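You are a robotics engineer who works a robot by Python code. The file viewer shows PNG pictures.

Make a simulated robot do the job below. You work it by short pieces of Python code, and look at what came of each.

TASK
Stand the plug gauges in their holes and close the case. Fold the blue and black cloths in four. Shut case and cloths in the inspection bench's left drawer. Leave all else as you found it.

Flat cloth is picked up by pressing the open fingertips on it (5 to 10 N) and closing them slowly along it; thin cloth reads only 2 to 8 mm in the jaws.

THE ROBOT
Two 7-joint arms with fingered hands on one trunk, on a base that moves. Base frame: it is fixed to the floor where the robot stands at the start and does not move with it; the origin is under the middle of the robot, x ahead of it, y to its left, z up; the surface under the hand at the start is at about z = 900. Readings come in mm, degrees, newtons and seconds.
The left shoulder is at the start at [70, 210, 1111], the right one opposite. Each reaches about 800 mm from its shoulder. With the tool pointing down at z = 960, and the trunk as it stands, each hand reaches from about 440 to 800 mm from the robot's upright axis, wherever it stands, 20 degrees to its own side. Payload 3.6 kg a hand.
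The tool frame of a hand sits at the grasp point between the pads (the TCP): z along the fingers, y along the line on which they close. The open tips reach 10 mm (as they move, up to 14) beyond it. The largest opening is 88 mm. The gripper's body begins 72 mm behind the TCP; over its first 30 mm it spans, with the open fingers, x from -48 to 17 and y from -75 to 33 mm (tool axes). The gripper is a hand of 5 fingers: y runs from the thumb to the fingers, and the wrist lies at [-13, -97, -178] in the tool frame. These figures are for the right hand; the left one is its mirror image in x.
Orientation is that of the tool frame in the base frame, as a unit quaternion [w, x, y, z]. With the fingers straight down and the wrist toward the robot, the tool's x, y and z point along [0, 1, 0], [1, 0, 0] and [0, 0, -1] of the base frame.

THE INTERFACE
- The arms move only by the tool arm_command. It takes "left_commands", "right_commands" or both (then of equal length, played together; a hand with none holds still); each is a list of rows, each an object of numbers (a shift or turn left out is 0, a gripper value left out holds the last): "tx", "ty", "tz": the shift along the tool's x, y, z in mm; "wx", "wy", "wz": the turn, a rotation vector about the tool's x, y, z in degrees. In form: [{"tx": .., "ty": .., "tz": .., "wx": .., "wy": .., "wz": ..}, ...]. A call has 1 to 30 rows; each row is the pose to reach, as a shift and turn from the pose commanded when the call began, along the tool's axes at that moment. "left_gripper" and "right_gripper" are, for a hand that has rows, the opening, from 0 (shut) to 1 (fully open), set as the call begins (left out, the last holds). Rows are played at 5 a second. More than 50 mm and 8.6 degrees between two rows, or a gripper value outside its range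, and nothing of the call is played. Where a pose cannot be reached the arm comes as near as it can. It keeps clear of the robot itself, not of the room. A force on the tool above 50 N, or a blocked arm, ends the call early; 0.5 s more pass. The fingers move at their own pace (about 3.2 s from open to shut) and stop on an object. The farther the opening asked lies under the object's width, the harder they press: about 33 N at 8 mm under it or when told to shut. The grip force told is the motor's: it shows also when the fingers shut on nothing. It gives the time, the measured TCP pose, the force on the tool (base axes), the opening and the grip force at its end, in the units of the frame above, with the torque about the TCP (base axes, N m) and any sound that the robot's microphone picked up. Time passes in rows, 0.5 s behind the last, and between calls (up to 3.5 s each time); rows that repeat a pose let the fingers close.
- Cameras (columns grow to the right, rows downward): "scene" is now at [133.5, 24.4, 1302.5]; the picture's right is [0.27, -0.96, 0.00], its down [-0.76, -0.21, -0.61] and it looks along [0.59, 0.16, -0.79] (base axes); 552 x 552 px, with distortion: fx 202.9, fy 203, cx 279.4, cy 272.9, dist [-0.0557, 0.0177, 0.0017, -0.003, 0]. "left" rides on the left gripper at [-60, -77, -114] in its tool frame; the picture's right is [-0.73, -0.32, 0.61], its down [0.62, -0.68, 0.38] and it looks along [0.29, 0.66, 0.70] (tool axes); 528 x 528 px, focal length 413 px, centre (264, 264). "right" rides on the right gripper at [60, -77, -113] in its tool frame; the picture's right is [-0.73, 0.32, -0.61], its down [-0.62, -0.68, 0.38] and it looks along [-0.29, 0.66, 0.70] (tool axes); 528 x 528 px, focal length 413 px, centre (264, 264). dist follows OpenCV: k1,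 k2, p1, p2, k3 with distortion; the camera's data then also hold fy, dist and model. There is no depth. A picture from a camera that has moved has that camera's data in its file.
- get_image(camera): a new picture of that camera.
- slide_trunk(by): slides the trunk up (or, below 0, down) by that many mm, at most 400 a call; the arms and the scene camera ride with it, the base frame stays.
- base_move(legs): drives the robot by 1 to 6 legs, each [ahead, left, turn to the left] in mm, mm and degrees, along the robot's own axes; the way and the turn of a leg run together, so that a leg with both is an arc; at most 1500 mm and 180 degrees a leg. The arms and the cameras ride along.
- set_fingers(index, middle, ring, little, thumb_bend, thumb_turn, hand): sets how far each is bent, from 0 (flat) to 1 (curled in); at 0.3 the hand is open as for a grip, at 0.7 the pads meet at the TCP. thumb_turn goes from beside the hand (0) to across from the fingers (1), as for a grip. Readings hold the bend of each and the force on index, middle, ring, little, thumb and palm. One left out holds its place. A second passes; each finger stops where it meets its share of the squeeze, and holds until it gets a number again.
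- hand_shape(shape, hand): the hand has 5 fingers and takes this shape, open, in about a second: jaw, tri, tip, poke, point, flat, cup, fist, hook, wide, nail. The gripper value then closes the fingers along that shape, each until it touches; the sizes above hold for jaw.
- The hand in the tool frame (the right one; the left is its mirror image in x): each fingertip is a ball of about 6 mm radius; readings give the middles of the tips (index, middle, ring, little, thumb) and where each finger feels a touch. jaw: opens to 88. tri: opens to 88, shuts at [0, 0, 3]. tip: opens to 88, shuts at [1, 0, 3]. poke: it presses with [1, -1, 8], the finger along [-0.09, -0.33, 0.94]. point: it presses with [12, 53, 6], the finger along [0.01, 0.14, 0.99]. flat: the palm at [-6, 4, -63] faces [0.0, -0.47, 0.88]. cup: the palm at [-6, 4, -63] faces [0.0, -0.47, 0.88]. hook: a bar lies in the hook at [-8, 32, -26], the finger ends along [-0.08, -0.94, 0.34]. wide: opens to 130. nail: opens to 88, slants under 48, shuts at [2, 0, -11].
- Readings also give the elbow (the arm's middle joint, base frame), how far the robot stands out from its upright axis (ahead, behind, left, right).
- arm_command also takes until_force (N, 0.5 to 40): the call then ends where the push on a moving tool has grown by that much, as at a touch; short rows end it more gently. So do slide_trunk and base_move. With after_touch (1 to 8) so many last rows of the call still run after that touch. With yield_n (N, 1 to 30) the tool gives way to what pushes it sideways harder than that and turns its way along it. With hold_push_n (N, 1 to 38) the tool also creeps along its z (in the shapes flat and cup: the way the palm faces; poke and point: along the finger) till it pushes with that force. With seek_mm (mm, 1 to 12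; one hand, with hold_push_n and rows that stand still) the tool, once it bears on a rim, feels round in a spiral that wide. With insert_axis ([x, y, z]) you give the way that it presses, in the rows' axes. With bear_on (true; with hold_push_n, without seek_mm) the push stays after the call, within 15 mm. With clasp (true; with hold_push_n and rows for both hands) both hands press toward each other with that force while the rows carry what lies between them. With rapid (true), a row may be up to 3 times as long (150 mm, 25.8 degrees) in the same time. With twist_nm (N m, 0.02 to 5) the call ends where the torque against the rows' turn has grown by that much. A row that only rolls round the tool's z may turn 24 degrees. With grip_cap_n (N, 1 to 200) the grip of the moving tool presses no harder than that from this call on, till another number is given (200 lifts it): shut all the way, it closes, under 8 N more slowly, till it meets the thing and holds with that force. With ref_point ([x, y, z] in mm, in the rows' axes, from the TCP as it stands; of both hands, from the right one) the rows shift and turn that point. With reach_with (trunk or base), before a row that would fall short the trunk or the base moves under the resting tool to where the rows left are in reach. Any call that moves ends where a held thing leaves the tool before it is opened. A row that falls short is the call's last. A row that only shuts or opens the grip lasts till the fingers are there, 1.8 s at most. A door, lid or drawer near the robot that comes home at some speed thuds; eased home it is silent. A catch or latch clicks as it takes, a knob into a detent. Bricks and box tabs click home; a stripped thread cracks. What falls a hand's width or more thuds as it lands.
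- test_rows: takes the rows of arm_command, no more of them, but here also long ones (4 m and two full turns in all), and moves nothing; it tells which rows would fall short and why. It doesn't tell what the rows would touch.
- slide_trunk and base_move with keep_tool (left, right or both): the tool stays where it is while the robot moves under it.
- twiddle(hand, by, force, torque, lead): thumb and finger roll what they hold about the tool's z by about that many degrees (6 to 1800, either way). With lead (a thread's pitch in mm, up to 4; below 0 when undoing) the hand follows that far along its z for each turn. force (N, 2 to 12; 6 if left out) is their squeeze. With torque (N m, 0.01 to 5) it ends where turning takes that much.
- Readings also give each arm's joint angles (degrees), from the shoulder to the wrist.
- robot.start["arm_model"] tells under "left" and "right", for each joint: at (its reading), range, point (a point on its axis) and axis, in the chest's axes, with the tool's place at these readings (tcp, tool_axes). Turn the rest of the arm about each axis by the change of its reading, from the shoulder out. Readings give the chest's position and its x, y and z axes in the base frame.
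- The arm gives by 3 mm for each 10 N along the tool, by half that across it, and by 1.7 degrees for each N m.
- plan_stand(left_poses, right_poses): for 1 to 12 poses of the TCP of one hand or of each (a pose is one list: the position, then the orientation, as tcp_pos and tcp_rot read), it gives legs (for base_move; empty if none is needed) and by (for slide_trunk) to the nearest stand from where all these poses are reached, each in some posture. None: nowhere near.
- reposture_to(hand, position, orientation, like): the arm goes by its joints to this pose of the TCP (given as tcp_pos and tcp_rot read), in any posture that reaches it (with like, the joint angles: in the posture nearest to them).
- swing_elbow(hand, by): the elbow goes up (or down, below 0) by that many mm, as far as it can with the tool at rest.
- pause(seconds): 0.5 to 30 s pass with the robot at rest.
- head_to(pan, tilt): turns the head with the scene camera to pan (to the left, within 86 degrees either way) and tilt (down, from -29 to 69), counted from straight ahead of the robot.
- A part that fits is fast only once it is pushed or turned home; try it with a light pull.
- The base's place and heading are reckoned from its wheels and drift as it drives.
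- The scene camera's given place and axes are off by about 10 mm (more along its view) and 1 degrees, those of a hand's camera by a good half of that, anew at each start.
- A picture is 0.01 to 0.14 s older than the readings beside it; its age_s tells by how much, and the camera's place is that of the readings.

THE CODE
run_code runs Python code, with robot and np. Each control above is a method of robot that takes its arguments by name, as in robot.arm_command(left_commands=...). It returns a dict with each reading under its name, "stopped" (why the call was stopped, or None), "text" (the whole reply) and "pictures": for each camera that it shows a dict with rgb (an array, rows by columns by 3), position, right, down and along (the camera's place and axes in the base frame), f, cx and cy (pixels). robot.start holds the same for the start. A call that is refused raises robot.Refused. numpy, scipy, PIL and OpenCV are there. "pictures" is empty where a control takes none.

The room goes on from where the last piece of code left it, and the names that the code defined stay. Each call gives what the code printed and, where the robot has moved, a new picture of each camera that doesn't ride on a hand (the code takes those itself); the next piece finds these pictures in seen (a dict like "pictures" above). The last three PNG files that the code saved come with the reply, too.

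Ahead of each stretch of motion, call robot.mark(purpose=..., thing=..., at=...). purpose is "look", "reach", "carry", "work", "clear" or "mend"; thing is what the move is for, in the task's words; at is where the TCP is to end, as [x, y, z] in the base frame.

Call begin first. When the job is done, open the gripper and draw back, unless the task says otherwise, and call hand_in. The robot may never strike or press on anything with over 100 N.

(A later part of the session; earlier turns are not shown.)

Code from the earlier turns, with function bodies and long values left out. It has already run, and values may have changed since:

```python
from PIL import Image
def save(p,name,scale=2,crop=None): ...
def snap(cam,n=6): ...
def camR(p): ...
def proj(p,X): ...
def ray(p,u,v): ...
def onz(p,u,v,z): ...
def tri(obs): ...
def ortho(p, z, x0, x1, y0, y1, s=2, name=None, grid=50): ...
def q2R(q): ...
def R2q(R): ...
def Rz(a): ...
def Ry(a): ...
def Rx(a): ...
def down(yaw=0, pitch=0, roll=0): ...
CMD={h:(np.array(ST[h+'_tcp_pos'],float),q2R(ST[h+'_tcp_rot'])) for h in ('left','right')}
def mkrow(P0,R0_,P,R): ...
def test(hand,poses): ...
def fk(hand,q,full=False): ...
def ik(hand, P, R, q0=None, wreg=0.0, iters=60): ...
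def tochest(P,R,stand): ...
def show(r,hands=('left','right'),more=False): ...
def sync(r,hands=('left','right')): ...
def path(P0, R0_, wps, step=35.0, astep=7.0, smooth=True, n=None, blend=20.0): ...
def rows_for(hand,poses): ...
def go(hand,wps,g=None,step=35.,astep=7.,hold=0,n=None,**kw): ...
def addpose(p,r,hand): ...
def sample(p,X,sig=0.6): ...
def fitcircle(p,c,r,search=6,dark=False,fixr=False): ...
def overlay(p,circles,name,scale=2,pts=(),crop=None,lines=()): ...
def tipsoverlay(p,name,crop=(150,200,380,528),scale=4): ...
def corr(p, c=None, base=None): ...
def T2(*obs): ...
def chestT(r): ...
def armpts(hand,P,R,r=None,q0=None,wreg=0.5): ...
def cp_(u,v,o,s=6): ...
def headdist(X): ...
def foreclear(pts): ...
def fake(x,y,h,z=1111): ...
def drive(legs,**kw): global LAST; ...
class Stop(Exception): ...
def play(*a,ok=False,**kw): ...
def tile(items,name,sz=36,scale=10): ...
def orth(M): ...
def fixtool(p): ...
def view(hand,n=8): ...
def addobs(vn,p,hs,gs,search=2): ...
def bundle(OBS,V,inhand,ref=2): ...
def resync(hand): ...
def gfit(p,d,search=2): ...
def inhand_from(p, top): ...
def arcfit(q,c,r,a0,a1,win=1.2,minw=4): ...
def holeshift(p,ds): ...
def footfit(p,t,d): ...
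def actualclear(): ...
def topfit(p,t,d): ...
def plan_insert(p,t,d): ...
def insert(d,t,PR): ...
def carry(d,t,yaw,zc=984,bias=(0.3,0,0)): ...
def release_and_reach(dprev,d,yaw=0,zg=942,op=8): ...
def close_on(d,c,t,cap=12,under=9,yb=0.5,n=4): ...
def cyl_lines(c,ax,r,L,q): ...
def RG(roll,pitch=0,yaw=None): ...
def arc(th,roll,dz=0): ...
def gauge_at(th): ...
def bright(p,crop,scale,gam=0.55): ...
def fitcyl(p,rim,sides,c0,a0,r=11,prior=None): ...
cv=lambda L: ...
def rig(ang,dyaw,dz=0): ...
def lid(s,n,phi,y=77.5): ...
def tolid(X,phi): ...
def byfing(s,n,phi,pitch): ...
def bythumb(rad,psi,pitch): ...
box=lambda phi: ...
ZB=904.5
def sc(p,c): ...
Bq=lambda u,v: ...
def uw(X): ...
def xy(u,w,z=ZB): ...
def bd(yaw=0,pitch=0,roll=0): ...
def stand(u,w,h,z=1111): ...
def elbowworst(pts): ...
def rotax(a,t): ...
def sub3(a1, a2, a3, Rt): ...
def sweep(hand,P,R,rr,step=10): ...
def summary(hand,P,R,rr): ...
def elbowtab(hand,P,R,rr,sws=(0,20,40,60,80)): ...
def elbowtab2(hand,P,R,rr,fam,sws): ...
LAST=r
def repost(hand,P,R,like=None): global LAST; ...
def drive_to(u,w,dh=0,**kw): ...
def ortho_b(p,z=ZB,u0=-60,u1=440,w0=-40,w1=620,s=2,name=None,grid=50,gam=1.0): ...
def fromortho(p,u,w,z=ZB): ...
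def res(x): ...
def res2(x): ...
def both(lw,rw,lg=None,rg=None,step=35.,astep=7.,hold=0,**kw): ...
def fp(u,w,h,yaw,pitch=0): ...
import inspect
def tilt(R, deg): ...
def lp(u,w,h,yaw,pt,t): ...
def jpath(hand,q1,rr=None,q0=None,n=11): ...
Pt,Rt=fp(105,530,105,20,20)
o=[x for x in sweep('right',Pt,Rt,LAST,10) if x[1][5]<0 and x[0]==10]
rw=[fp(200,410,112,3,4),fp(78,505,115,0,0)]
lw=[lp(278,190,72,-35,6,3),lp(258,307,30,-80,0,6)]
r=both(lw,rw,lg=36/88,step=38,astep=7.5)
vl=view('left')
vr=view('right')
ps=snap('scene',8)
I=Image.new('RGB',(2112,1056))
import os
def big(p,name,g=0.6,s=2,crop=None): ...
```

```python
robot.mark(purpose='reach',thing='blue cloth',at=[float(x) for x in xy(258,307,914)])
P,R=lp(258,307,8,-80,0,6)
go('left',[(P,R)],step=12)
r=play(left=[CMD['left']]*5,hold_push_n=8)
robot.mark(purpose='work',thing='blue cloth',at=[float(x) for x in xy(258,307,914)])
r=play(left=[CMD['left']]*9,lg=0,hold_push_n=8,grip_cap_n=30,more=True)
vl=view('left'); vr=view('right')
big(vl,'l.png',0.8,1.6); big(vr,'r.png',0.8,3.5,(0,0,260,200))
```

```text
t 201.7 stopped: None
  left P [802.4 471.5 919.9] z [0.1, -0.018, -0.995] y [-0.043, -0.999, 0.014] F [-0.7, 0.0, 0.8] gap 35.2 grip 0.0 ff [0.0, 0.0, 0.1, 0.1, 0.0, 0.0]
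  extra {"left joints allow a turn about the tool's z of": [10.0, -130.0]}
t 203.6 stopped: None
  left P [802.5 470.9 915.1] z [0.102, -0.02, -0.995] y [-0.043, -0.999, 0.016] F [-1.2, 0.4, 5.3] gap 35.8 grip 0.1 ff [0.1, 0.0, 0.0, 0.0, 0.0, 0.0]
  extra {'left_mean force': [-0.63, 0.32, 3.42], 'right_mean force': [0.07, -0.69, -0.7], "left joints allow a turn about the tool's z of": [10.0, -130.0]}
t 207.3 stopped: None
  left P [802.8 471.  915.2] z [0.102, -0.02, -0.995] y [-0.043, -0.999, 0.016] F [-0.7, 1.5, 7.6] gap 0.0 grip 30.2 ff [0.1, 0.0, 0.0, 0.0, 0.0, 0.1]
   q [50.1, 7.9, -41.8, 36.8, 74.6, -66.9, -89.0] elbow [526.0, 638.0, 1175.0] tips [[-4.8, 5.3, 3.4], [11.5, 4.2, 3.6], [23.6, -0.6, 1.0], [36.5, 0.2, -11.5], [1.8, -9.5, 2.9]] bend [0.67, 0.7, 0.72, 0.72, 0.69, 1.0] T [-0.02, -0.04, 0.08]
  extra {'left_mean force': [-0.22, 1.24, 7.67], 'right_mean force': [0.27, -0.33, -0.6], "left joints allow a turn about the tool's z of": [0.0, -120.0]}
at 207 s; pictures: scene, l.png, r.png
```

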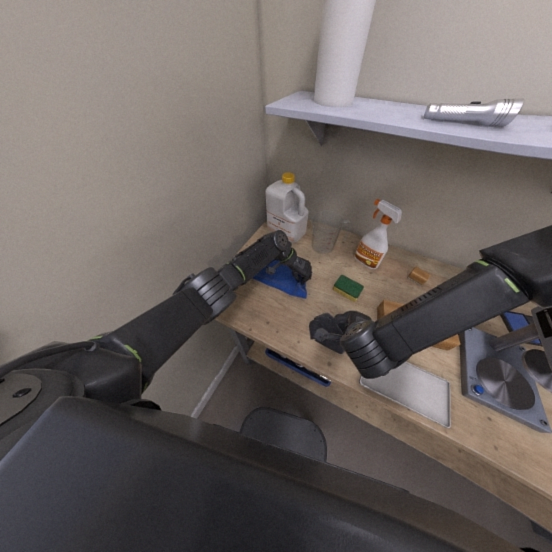

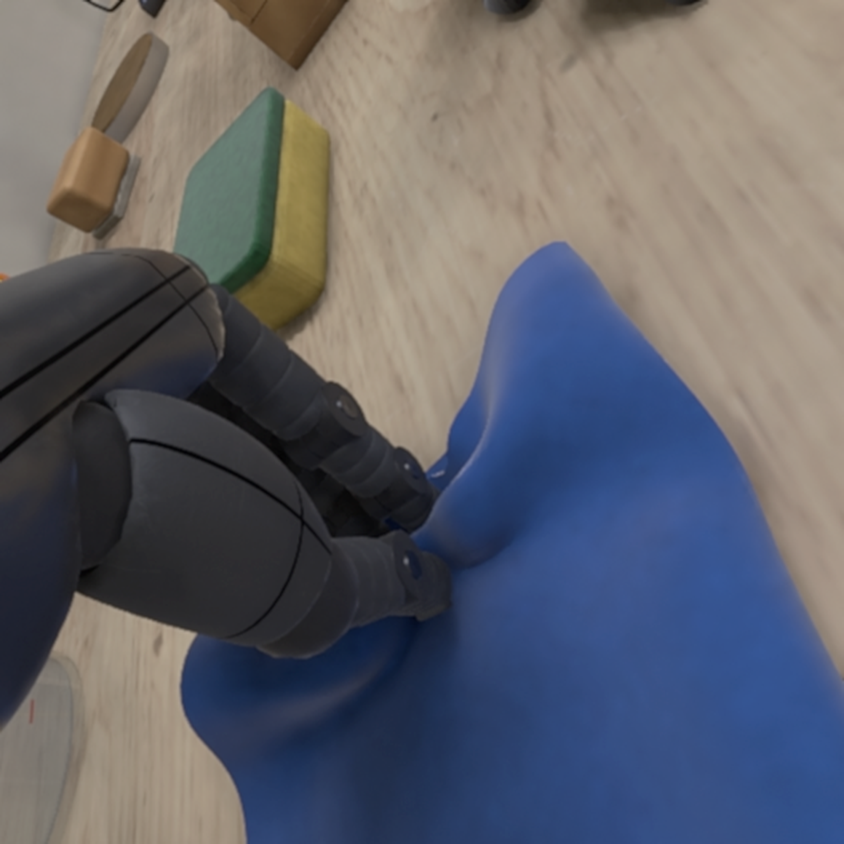

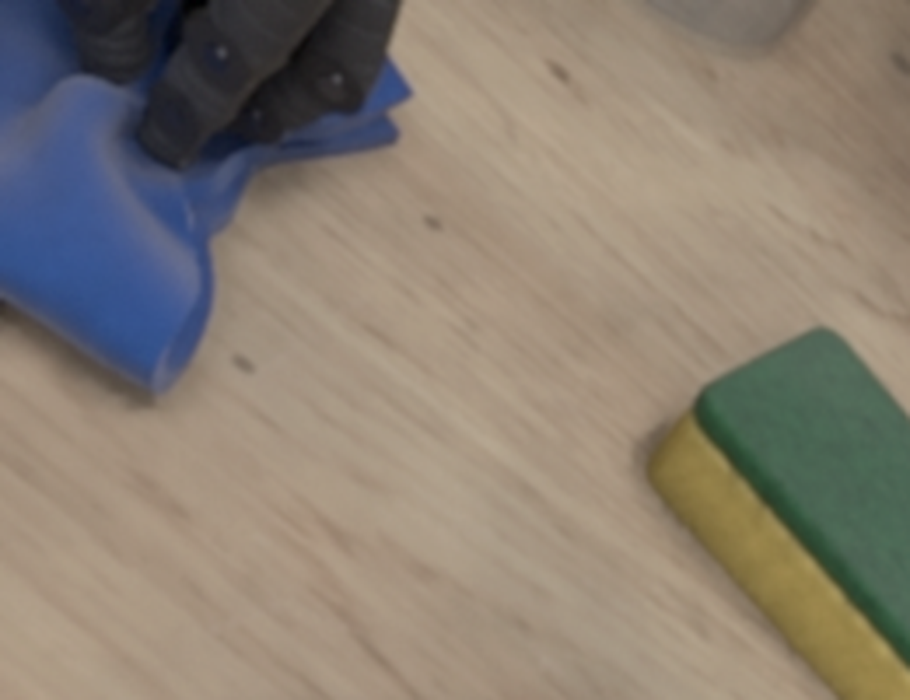

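```python
robot.mark(purpose='work',thing='blue cloth',at=[float(x) for x in xy(267,125,928)])
w1=[lp(258,300,18,-80,0,6),lp(260,270,55,-76,-6,9),lp(262,228,80,-72,-12,12)]
r=go('left',w1,step=22,astep=6)
vl=view('left'); vr=view('right'); ps=snap('scene',8)
big(vl,'l.png',0.8,1.6); big(vr,'r.png',0.8,3.5,(0,0,260,200))
big(ps,'s.png',0.7,6,(210,205,350,320))
```

```text
NOTE left off by [-0.7  0.2 -3.1]
t 209.3 stopped: None
  left P [822.1 547.5 989.9] z [0.181, 0.16, -0.97] y [0.137, -0.981, -0.137] F [-1.6, -0.4, -0.3] gap 0.0 grip 29.7 ff [0.0, 0.1, 0.1, 0.0, 0.1, 0.1]
  extra {"left joints allow a turn about the tool's z of": [30.0, -130.0]}
at 209 s; pictures: scene, l.png, r.png, s.png
```

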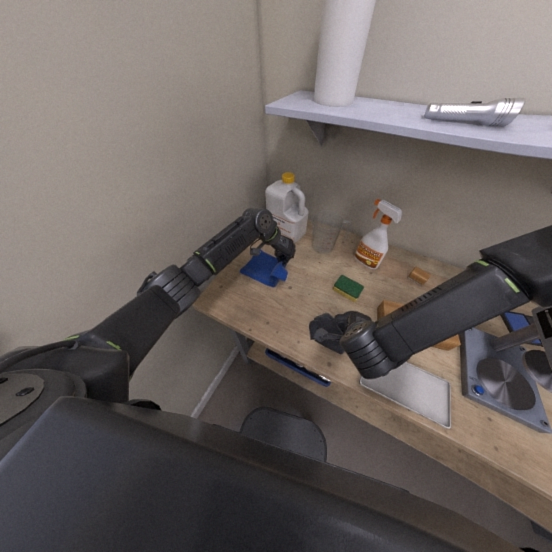

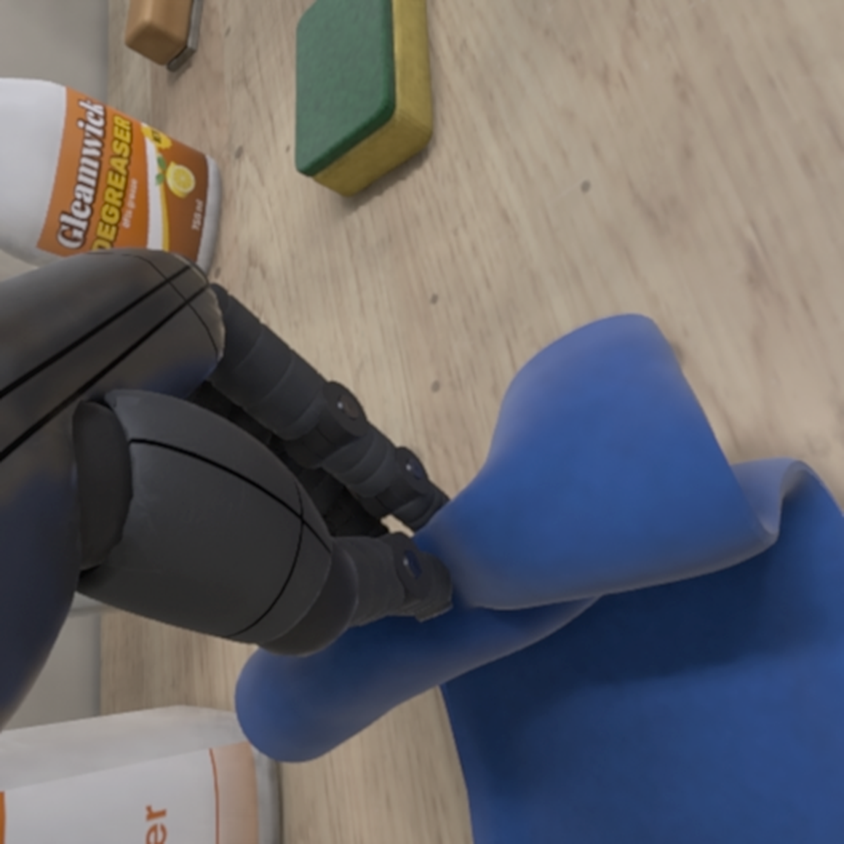

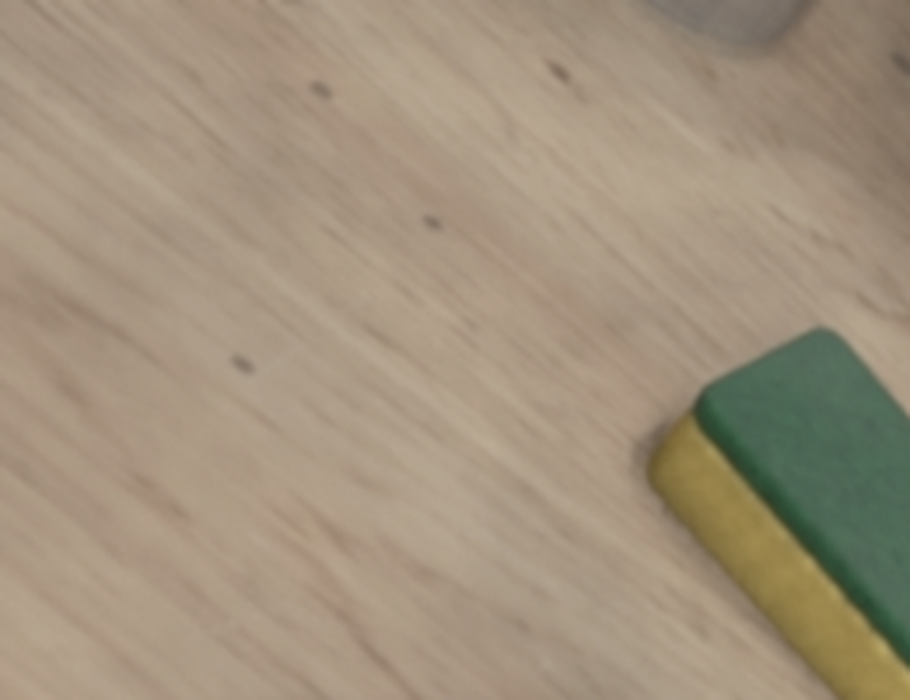

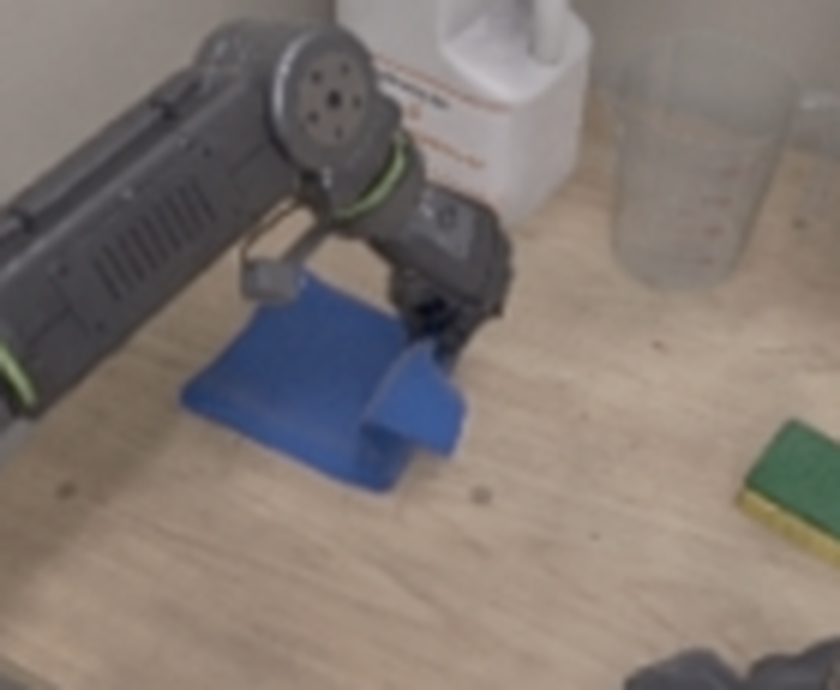

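```python
A=ortho_b(corr(ps),ZB+4,150,400,0,320,3,None,25,0.7); B=ortho_b(corr(vl),ZB+4,150,400,0,320,3,None,25,0.7)
I=Image.new('RGB',(A.width*2,A.height)); I.paste(A,(0,0)); I.paste(B,(A.width,0)); I.save('a.png')
print(LAST['left_joint angles'],uw(LAST['left_elbow']))
```

```text
[48.6, 22.5, -42.6, 64.1, 64.6, -70.8, -65.6] [ -79.   131.1 1179. ]
at 209 s; pictures: a.png
```

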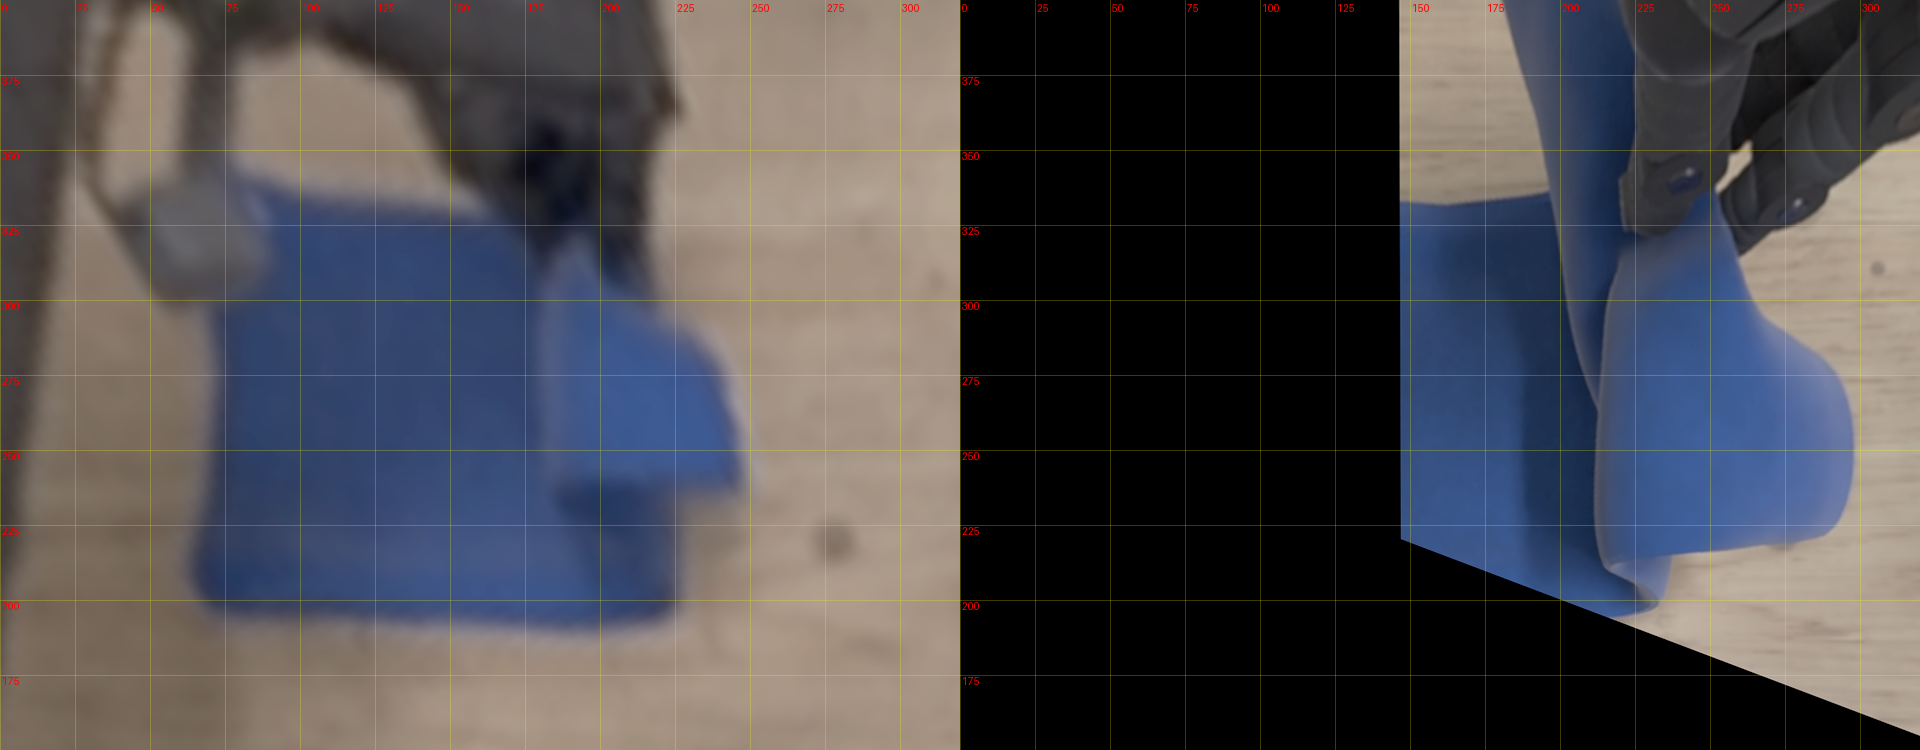

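```python
w2=[lp(264,185,72,-70,-18,13),lp(265,155,46,-70,-24,12),lp(266,138,22,-70,-28,10)]
print(test('left',w2))
r=go('left',w2,step=20,astep=6,more=True)
vl=view('left'); ps=snap('scene',8)
big(vl,'l.png',0.8,1.6)
big(ps,'s.png',0.7,6,(210,205,350,320))
A=ortho_b(corr(ps),ZB+4,150,400,0,320,3,None,25,0.7); B=ortho_b(corr(vl),ZB+4,150,400,0,320,3,None,25,0.7)
I=Image.new('RGB',(A.width*2,A.height)); I.paste(A,(0,0)); I.paste(B,(A.width,0)); I.save('a.png')
print(uw(LAST['left_elbow']))
```

```text
every row is in reach
left fingertips at the last pose, as now bent (base frame): [[840.0, 632.0, 926.0], [857.0, 634.0, 928.0], [867.0, 639.0, 935.0], [879.0, 635.0, 948.0], [845.0, 644.0, 933.0]]
t 211.4 stopped: None
  left P [845.4 634.7 932.6] z [0.087, 0.432, -0.897] y [0.201, -0.89, -0.409] F [-1.4, -3.1, 1.2] gap 0.0 grip 30.2 ff [0.0, 0.1, 0.0, 0.0, 0.1, 0.1]
   q [56.1, 16.8, -47.8, 36.7, 56.3, -67.3, -73.6] elbow [537.0, 682.0, 1204.0] tips [[-5.3, 3.4, 4.4], [11.0, 2.9, 4.3], [23.6, -0.6, 1.0], [36.5, 0.2, -11.5], [1.8, -9.5, 2.9]] bend [0.67, 0.7, 0.72, 0.72, 0.7, 1.0] T [0.21, -0.24, 0.06]
  extra {"left joints allow a turn about the tool's z of": [0.0, -140.0]}
[ -45.8  156.7 1204. ]
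at 212 s; pictures: scene, l.png, s.png, a.png
```

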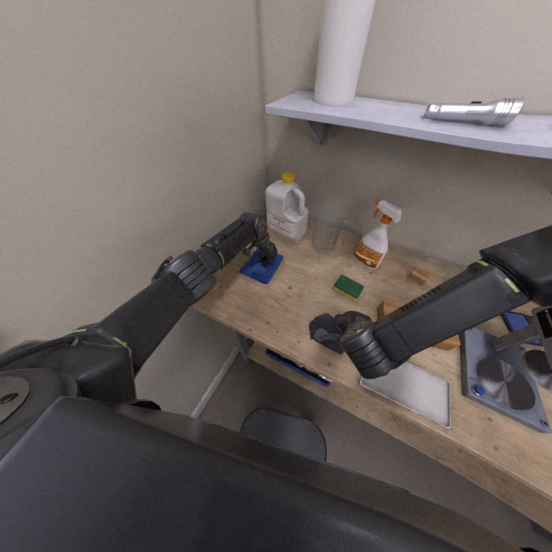

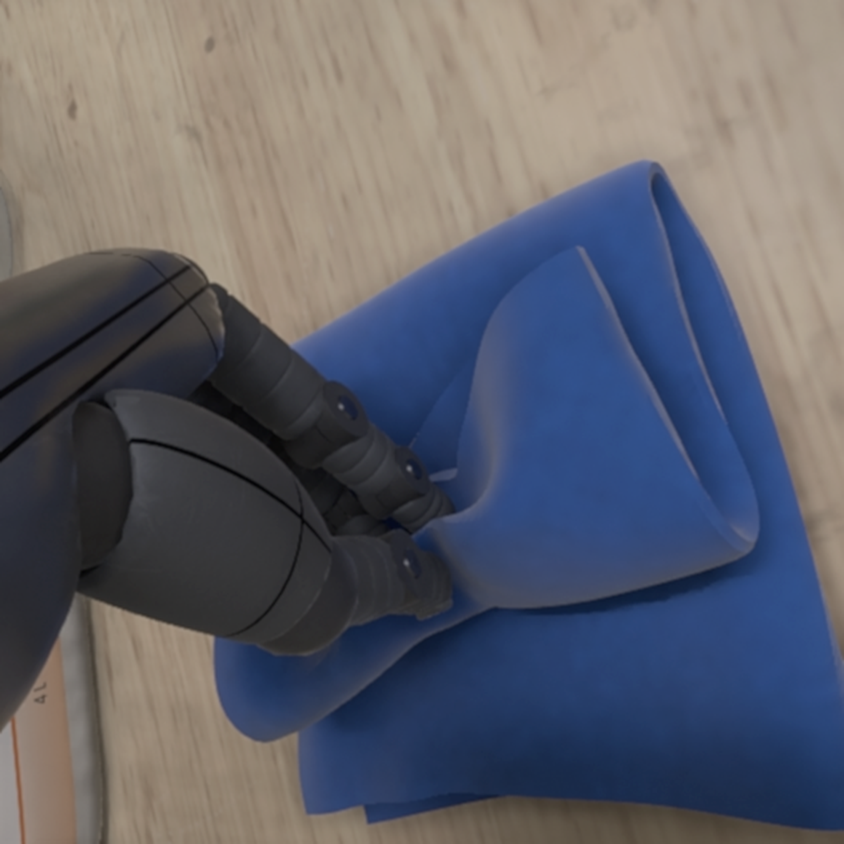

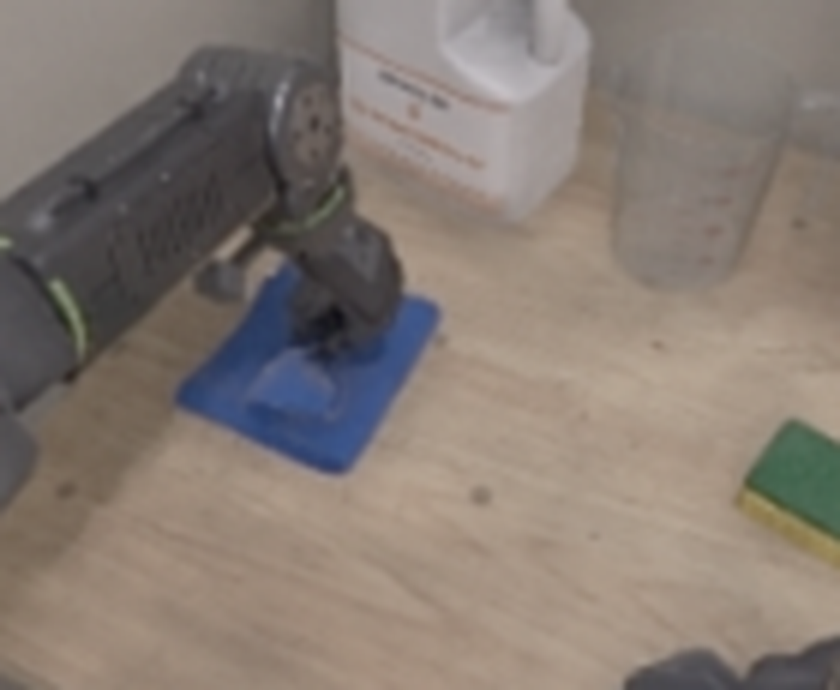

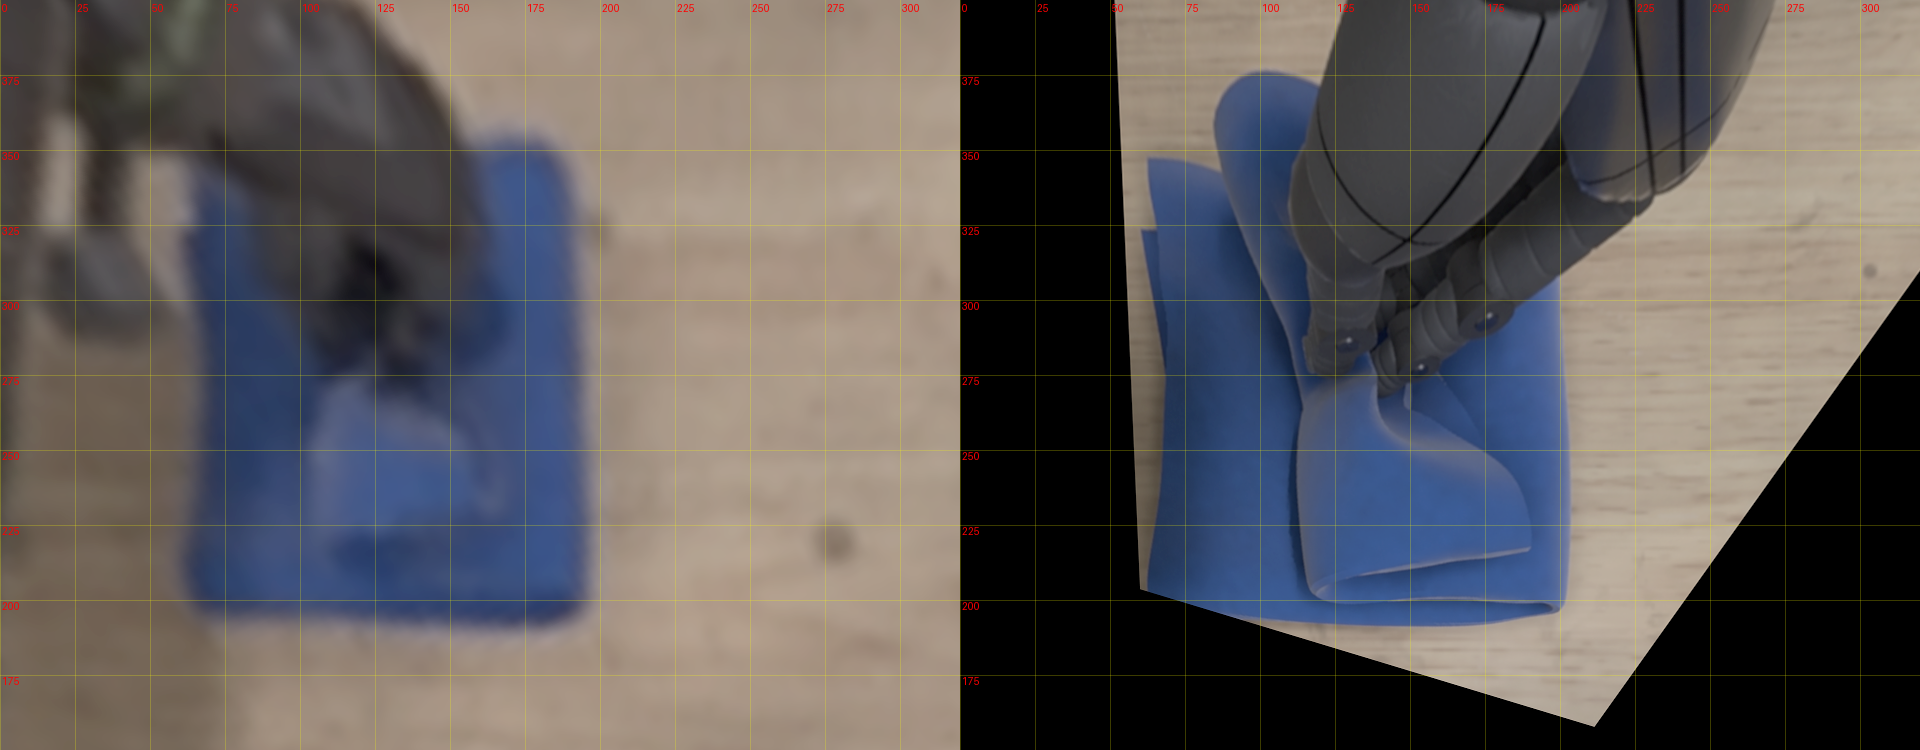

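```python
robot.mark(purpose='clear',thing='blue cloth',at=[float(x) for x in xy(255,150,1003)])
r=go('left',[lp(266,139,26,-70,-28,10)],g=0.45,n=3,hold=3)
r=go('left',[lp(264,136,55,-68,-26,11),lp(255,150,90,-60,-22,12)],step=20)
vl=view('left'); ps=snap('scene',8)
big(vl,'l.png',0.8,1.6)
big(ps,'s.png',0.7,6,(210,205,350,320))
A=ortho_b(corr(ps),ZB+8,150,400,0,320,3,None,25,0.7); B=ortho_b(corr(vl),ZB+8,150,400,0,320,3,None,25,0.7)
I=Image.new('RGB',(A.width*2,A.height)); I.paste(A,(0,0)); I.paste(B,(A.width,0)); I.save('a.png')
print(uw(LAST['left_elbow']))
```

```text
t 213.5 stopped: None
  left P [845.6 632.2 937.5] z [0.092, 0.431, -0.898] y [0.202, -0.891, -0.407] F [-0.8, -2.8, 3.7] gap 42.0 grip 0.1 ff [0.1, 0.0, 0.0, 0.0, 0.0, 0.1]
  extra {'left_mean force': [-1.12, -0.92, 3.4], 'right_mean force': [0.38, -0.71, -0.31], "left joints allow a turn about the tool's z of": [0.0, -140.0]}
  NOTE left off by [-1.4  0.8 -3.4]
t 215.1 stopped: None
  left P [831.  625.8 999.6] z [0.081, 0.315, -0.946] y [0.353, -0.896, -0.268] F [-1.3, -2.1, -0.3] gap 39.9 grip 0.0 ff [0.0, 0.0, 0.0, 0.0, 0.0, 0.0]
  extra {"left joints allow a turn about the tool's z of": [30.0, -90.0]}
[ -84.8   99.7 1203. ]
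at 215 s; pictures: scene, l.png, s.png, a.png
```

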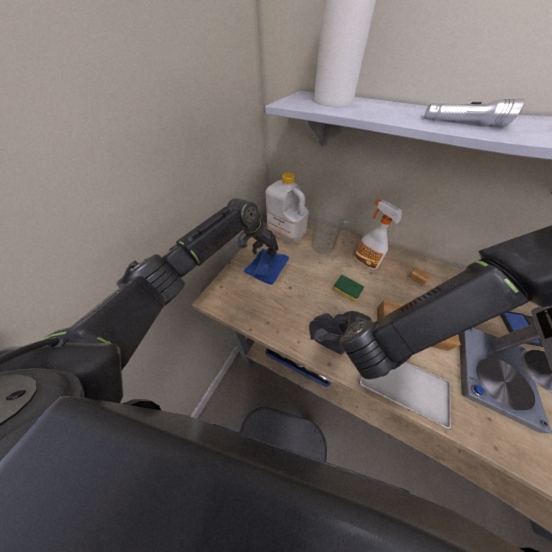

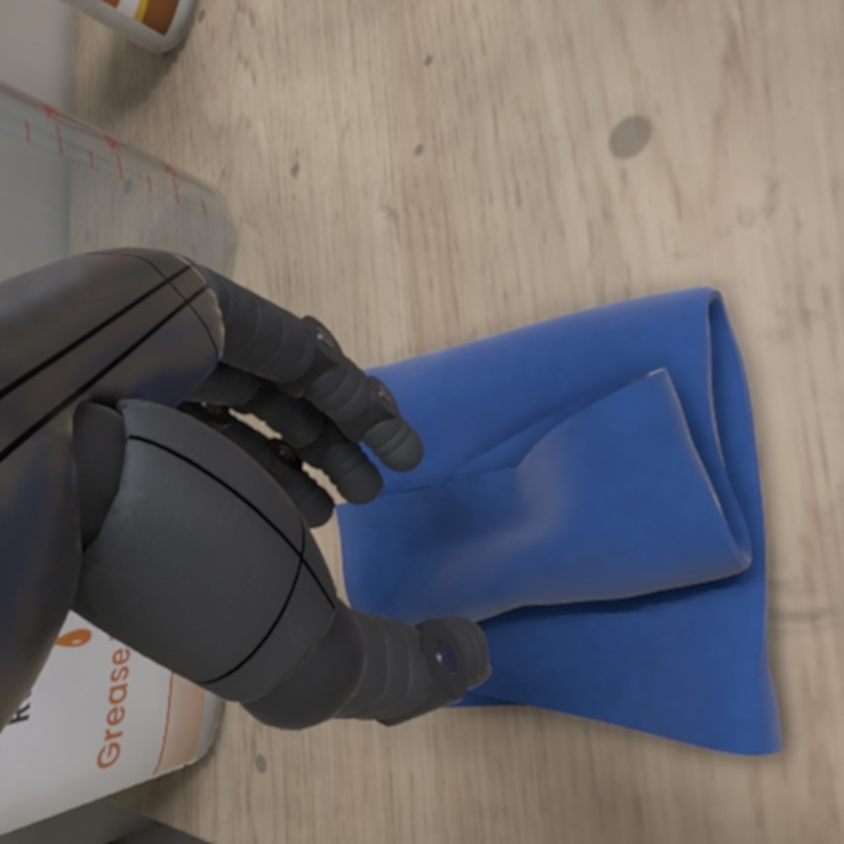

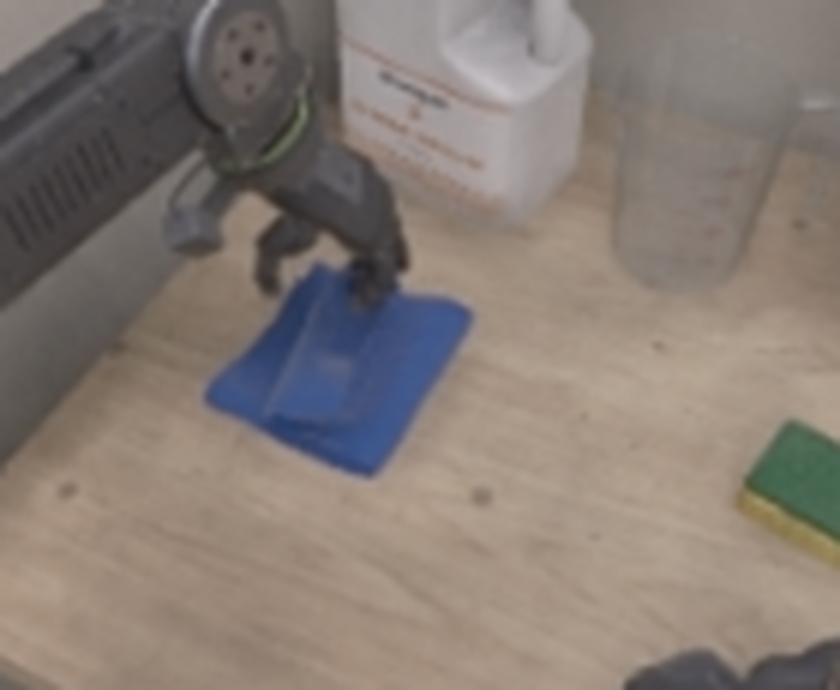

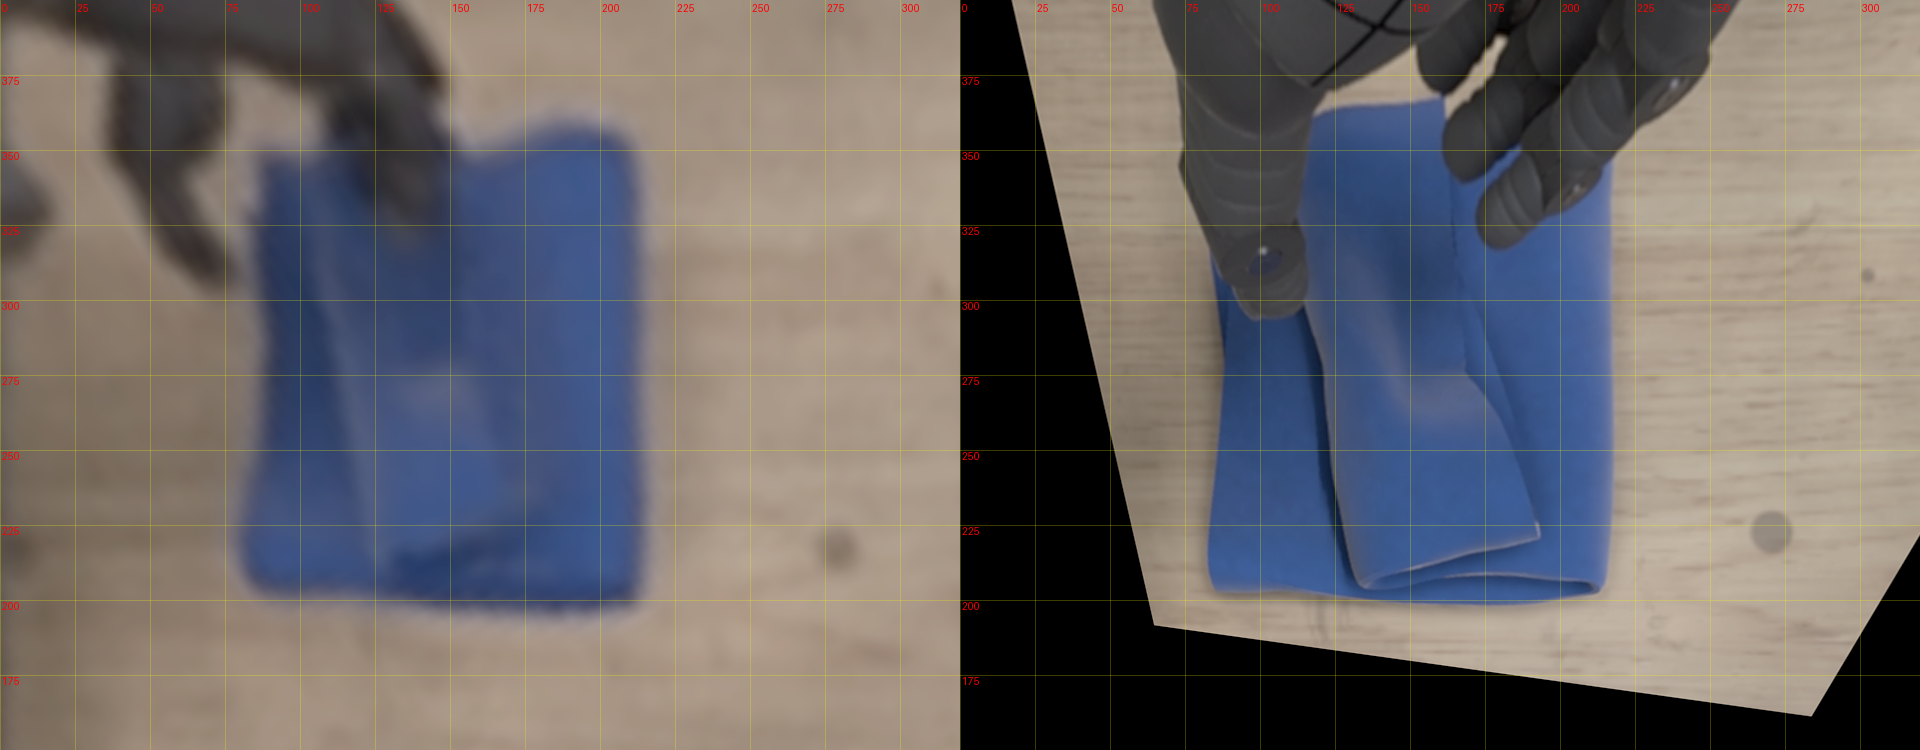

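```python
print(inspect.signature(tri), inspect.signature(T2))
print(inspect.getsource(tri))
tipI=np.array([-5.5,33.,3.])
def tp(u,w,z,yaw=-68,pt=-34,t=10,tip=tipI):
    R=tilt(bd(yaw,pt),t); return xy(u,w,z+2.5)-R@tip,R
sw=[tp(230,204,950),tp(230,198,928),tp(229,172,925),tp(228,150,930),tp(226,126,944),tp(224,100,944),tp(222,88,965,pt=-30)]
print(test('left',sw))
for P,R in sw: print(np.round(uw(P)),elbowtab('left',P,R,LAST,(40,60,80)))
print(LAST['left_joint angles'])
for sw_,q,mg,e in sweep('left',*CMD['left'],LAST,10): 
    if q[5]<0: print(sw_,np.round(q),np.round(uw(e)))
```

```text
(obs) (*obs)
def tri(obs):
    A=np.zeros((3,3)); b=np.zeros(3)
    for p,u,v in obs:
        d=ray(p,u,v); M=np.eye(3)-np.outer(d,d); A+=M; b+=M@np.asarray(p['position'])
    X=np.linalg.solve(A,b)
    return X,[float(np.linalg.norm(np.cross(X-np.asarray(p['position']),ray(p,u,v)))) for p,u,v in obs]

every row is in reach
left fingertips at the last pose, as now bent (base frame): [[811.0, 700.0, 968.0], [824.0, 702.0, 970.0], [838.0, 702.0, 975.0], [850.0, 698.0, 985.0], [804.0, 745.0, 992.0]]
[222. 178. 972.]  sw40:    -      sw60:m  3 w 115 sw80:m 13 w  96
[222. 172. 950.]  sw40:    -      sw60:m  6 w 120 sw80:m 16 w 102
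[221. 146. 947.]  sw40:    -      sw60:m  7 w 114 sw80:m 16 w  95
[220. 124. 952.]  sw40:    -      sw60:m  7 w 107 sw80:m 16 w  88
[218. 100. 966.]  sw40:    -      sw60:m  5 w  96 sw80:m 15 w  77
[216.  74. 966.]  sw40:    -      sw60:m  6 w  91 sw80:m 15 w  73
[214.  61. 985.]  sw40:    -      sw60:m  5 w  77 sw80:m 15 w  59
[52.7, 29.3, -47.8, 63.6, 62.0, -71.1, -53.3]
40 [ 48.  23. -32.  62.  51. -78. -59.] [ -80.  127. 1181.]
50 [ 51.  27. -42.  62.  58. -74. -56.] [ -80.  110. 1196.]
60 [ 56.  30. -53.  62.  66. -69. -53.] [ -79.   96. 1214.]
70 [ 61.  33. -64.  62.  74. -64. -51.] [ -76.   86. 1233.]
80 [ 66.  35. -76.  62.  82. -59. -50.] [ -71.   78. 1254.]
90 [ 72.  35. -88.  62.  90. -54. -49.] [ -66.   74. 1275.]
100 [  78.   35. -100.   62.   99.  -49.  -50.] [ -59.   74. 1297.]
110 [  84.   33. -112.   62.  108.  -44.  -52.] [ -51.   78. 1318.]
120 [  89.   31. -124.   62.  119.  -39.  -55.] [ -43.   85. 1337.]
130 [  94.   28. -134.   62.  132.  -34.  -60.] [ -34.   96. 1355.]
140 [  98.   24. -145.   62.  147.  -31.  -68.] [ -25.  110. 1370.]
at 215 s; pictures: scene
```

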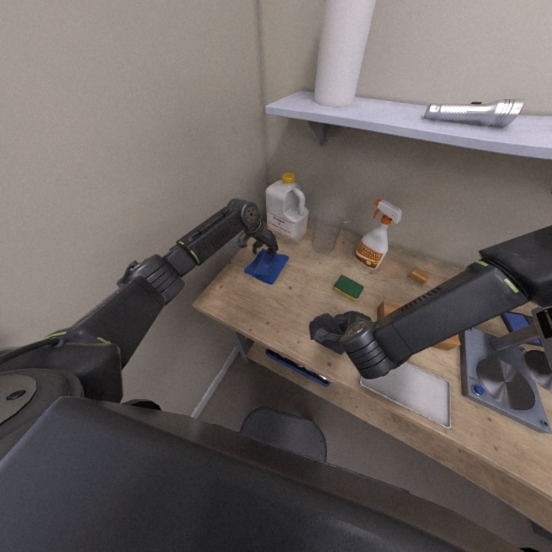

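```python
robot.mark(purpose='mend',thing='blue cloth',at=[float(x) for x in sw[5][0]])
r=go('left',sw[:2],g=55/88,step=22,more=True)
vl=view('left'); ps=snap('scene',8)
print(np.round([uw(np.array(r['left_tcp_pos'])+q2R(r['left_tcp_rot'])@np.array(t)) for t in r['left_fingertips']]))
big(vl,'l.png',0.8,1.6)
big(ps,'s.png',0.7,6,(210,205,350,320))
```

```text
NOTE left off by [-0.6  0.2 -2.9]
t 216.5 stopped: None
  left P [794.8 610.6 947.4] z [0.052, 0.521, -0.852] y [0.237, -0.835, -0.496] F [-2.4, -2.5, -0.7] gap 52.9 grip 0.0 ff [0.0, 0.0, 0.0, 0.1, 0.0, 0.0]
   q [56.8, 28.6, -69.0, 65.2, 60.3, -69.6, -46.1] elbow [519.0, 738.0, 1209.0] tips [[-5.0, 33.2, 2.8], [9.0, 33.0, 3.2], [22.6, 33.7, 0.5], [35.6, 34.1, -9.7], [0.1, -33.9, 2.1]] bend [0.45, 0.46, 0.45, 0.46, 0.47, 0.99] T [0.35, -0.39, 0.04]
  extra {"left joints allow a turn about the tool's z of": [30.0, -80.0]}
[[230. 198. 928.]
 [243. 192. 930.]
 [256. 189. 934.]
 [268. 190. 945.]
 [207. 145. 962.]]
at 217 s; pictures: scene, l.png, s.png
```

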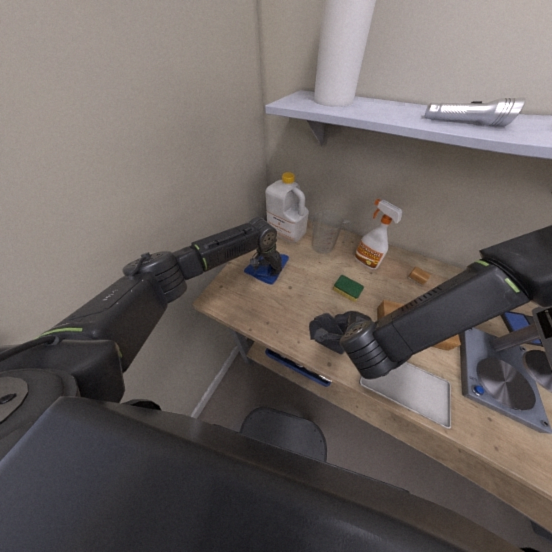

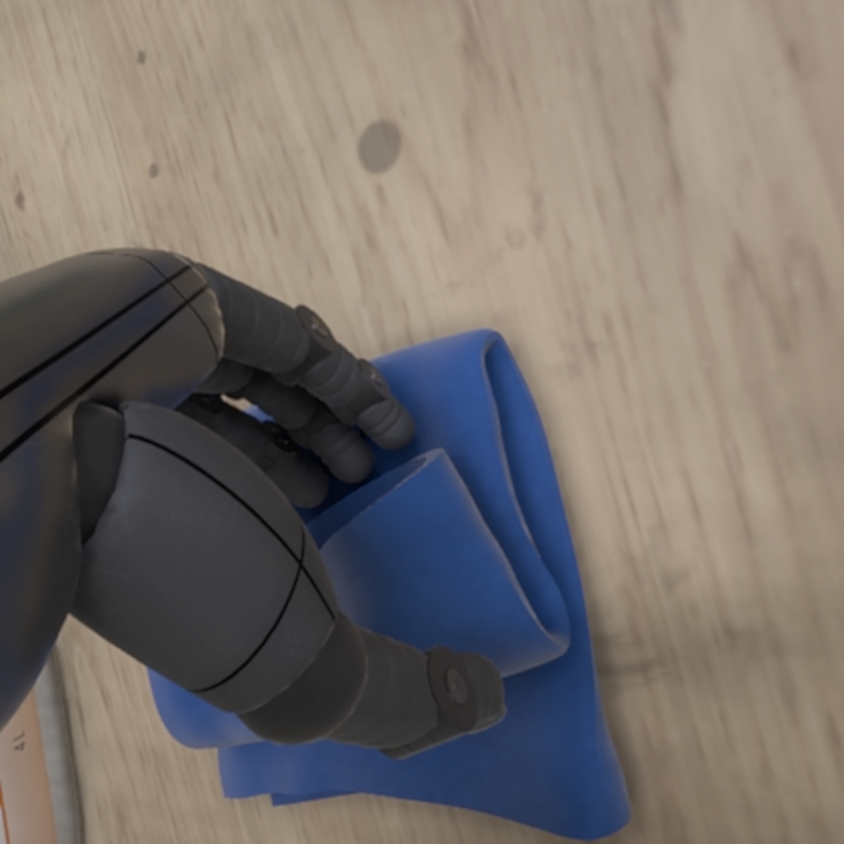

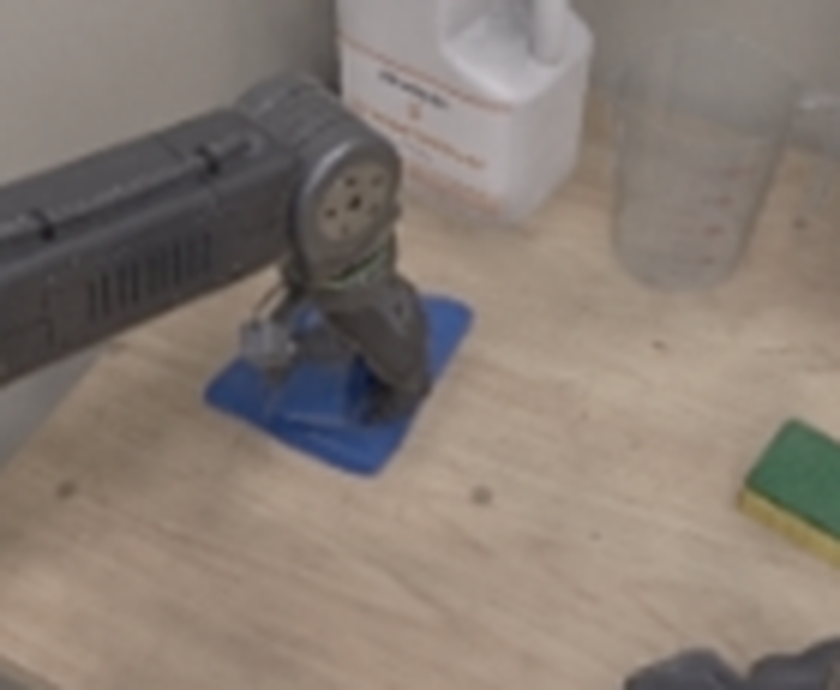

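```python
sw2=[tp(221,192,923),tp(220,170,922),tp(220,150,927),tp(220,128,940),tp(220,102,942),tp(220,86,948),tp(215,84,975,pt=-28)]
r=go('left',sw2,step=13,more=True)
vl=view('left'); ps=snap('scene',8)
big(vl,'l.png',0.8,1.6)
big(ps,'s.png',0.7,6,(210,205,350,320))
A=ortho_b(corr(ps),ZB+8,150,400,0,320,3,None,25,0.7); B=ortho_b(corr(vl),ZB+8,150,400,0,320,3,None,25,0.7)
I=Image.new('RGB',(A.width*2,A.height)); I.paste(A,(0,0)); I.paste(B,(A.width,0)); I.save('a.png')
print(uw(LAST['left_elbow']))
```

```text
NOTE left off by [-1.7 -0.1 -2.9]
t 220.3 stopped: None
  left P [803.3 726.8 991.5] z [0.073, 0.431, -0.899] y [0.23, -0.885, -0.406] F [-1.7, -1.6, -1.2] gap 53.0 grip 0.1 ff [0.0, 0.1, 0.0, 0.0, 0.0, 0.0]
   q [57.0, 41.4, -60.3, 63.8, 72.8, -70.7, -64.8] elbow [493.0, 799.0, 1233.0] tips [[-5.0, 33.2, 2.8], [9.0, 33.0, 3.2], [22.6, 33.7, 0.5], [35.6, 34.1, -9.7], [0.1, -33.9, 2.1]] bend [0.45, 0.46, 0.45, 0.46, 0.47, 0.99] T [0.19, -0.27, 0.05]
  extra {"left joints allow a turn about the tool's z of": [30.0, -100.0]}
[-113.6   51.7 1233. ]
at 220 s; pictures: scene, l.png, s.png, a.png
```

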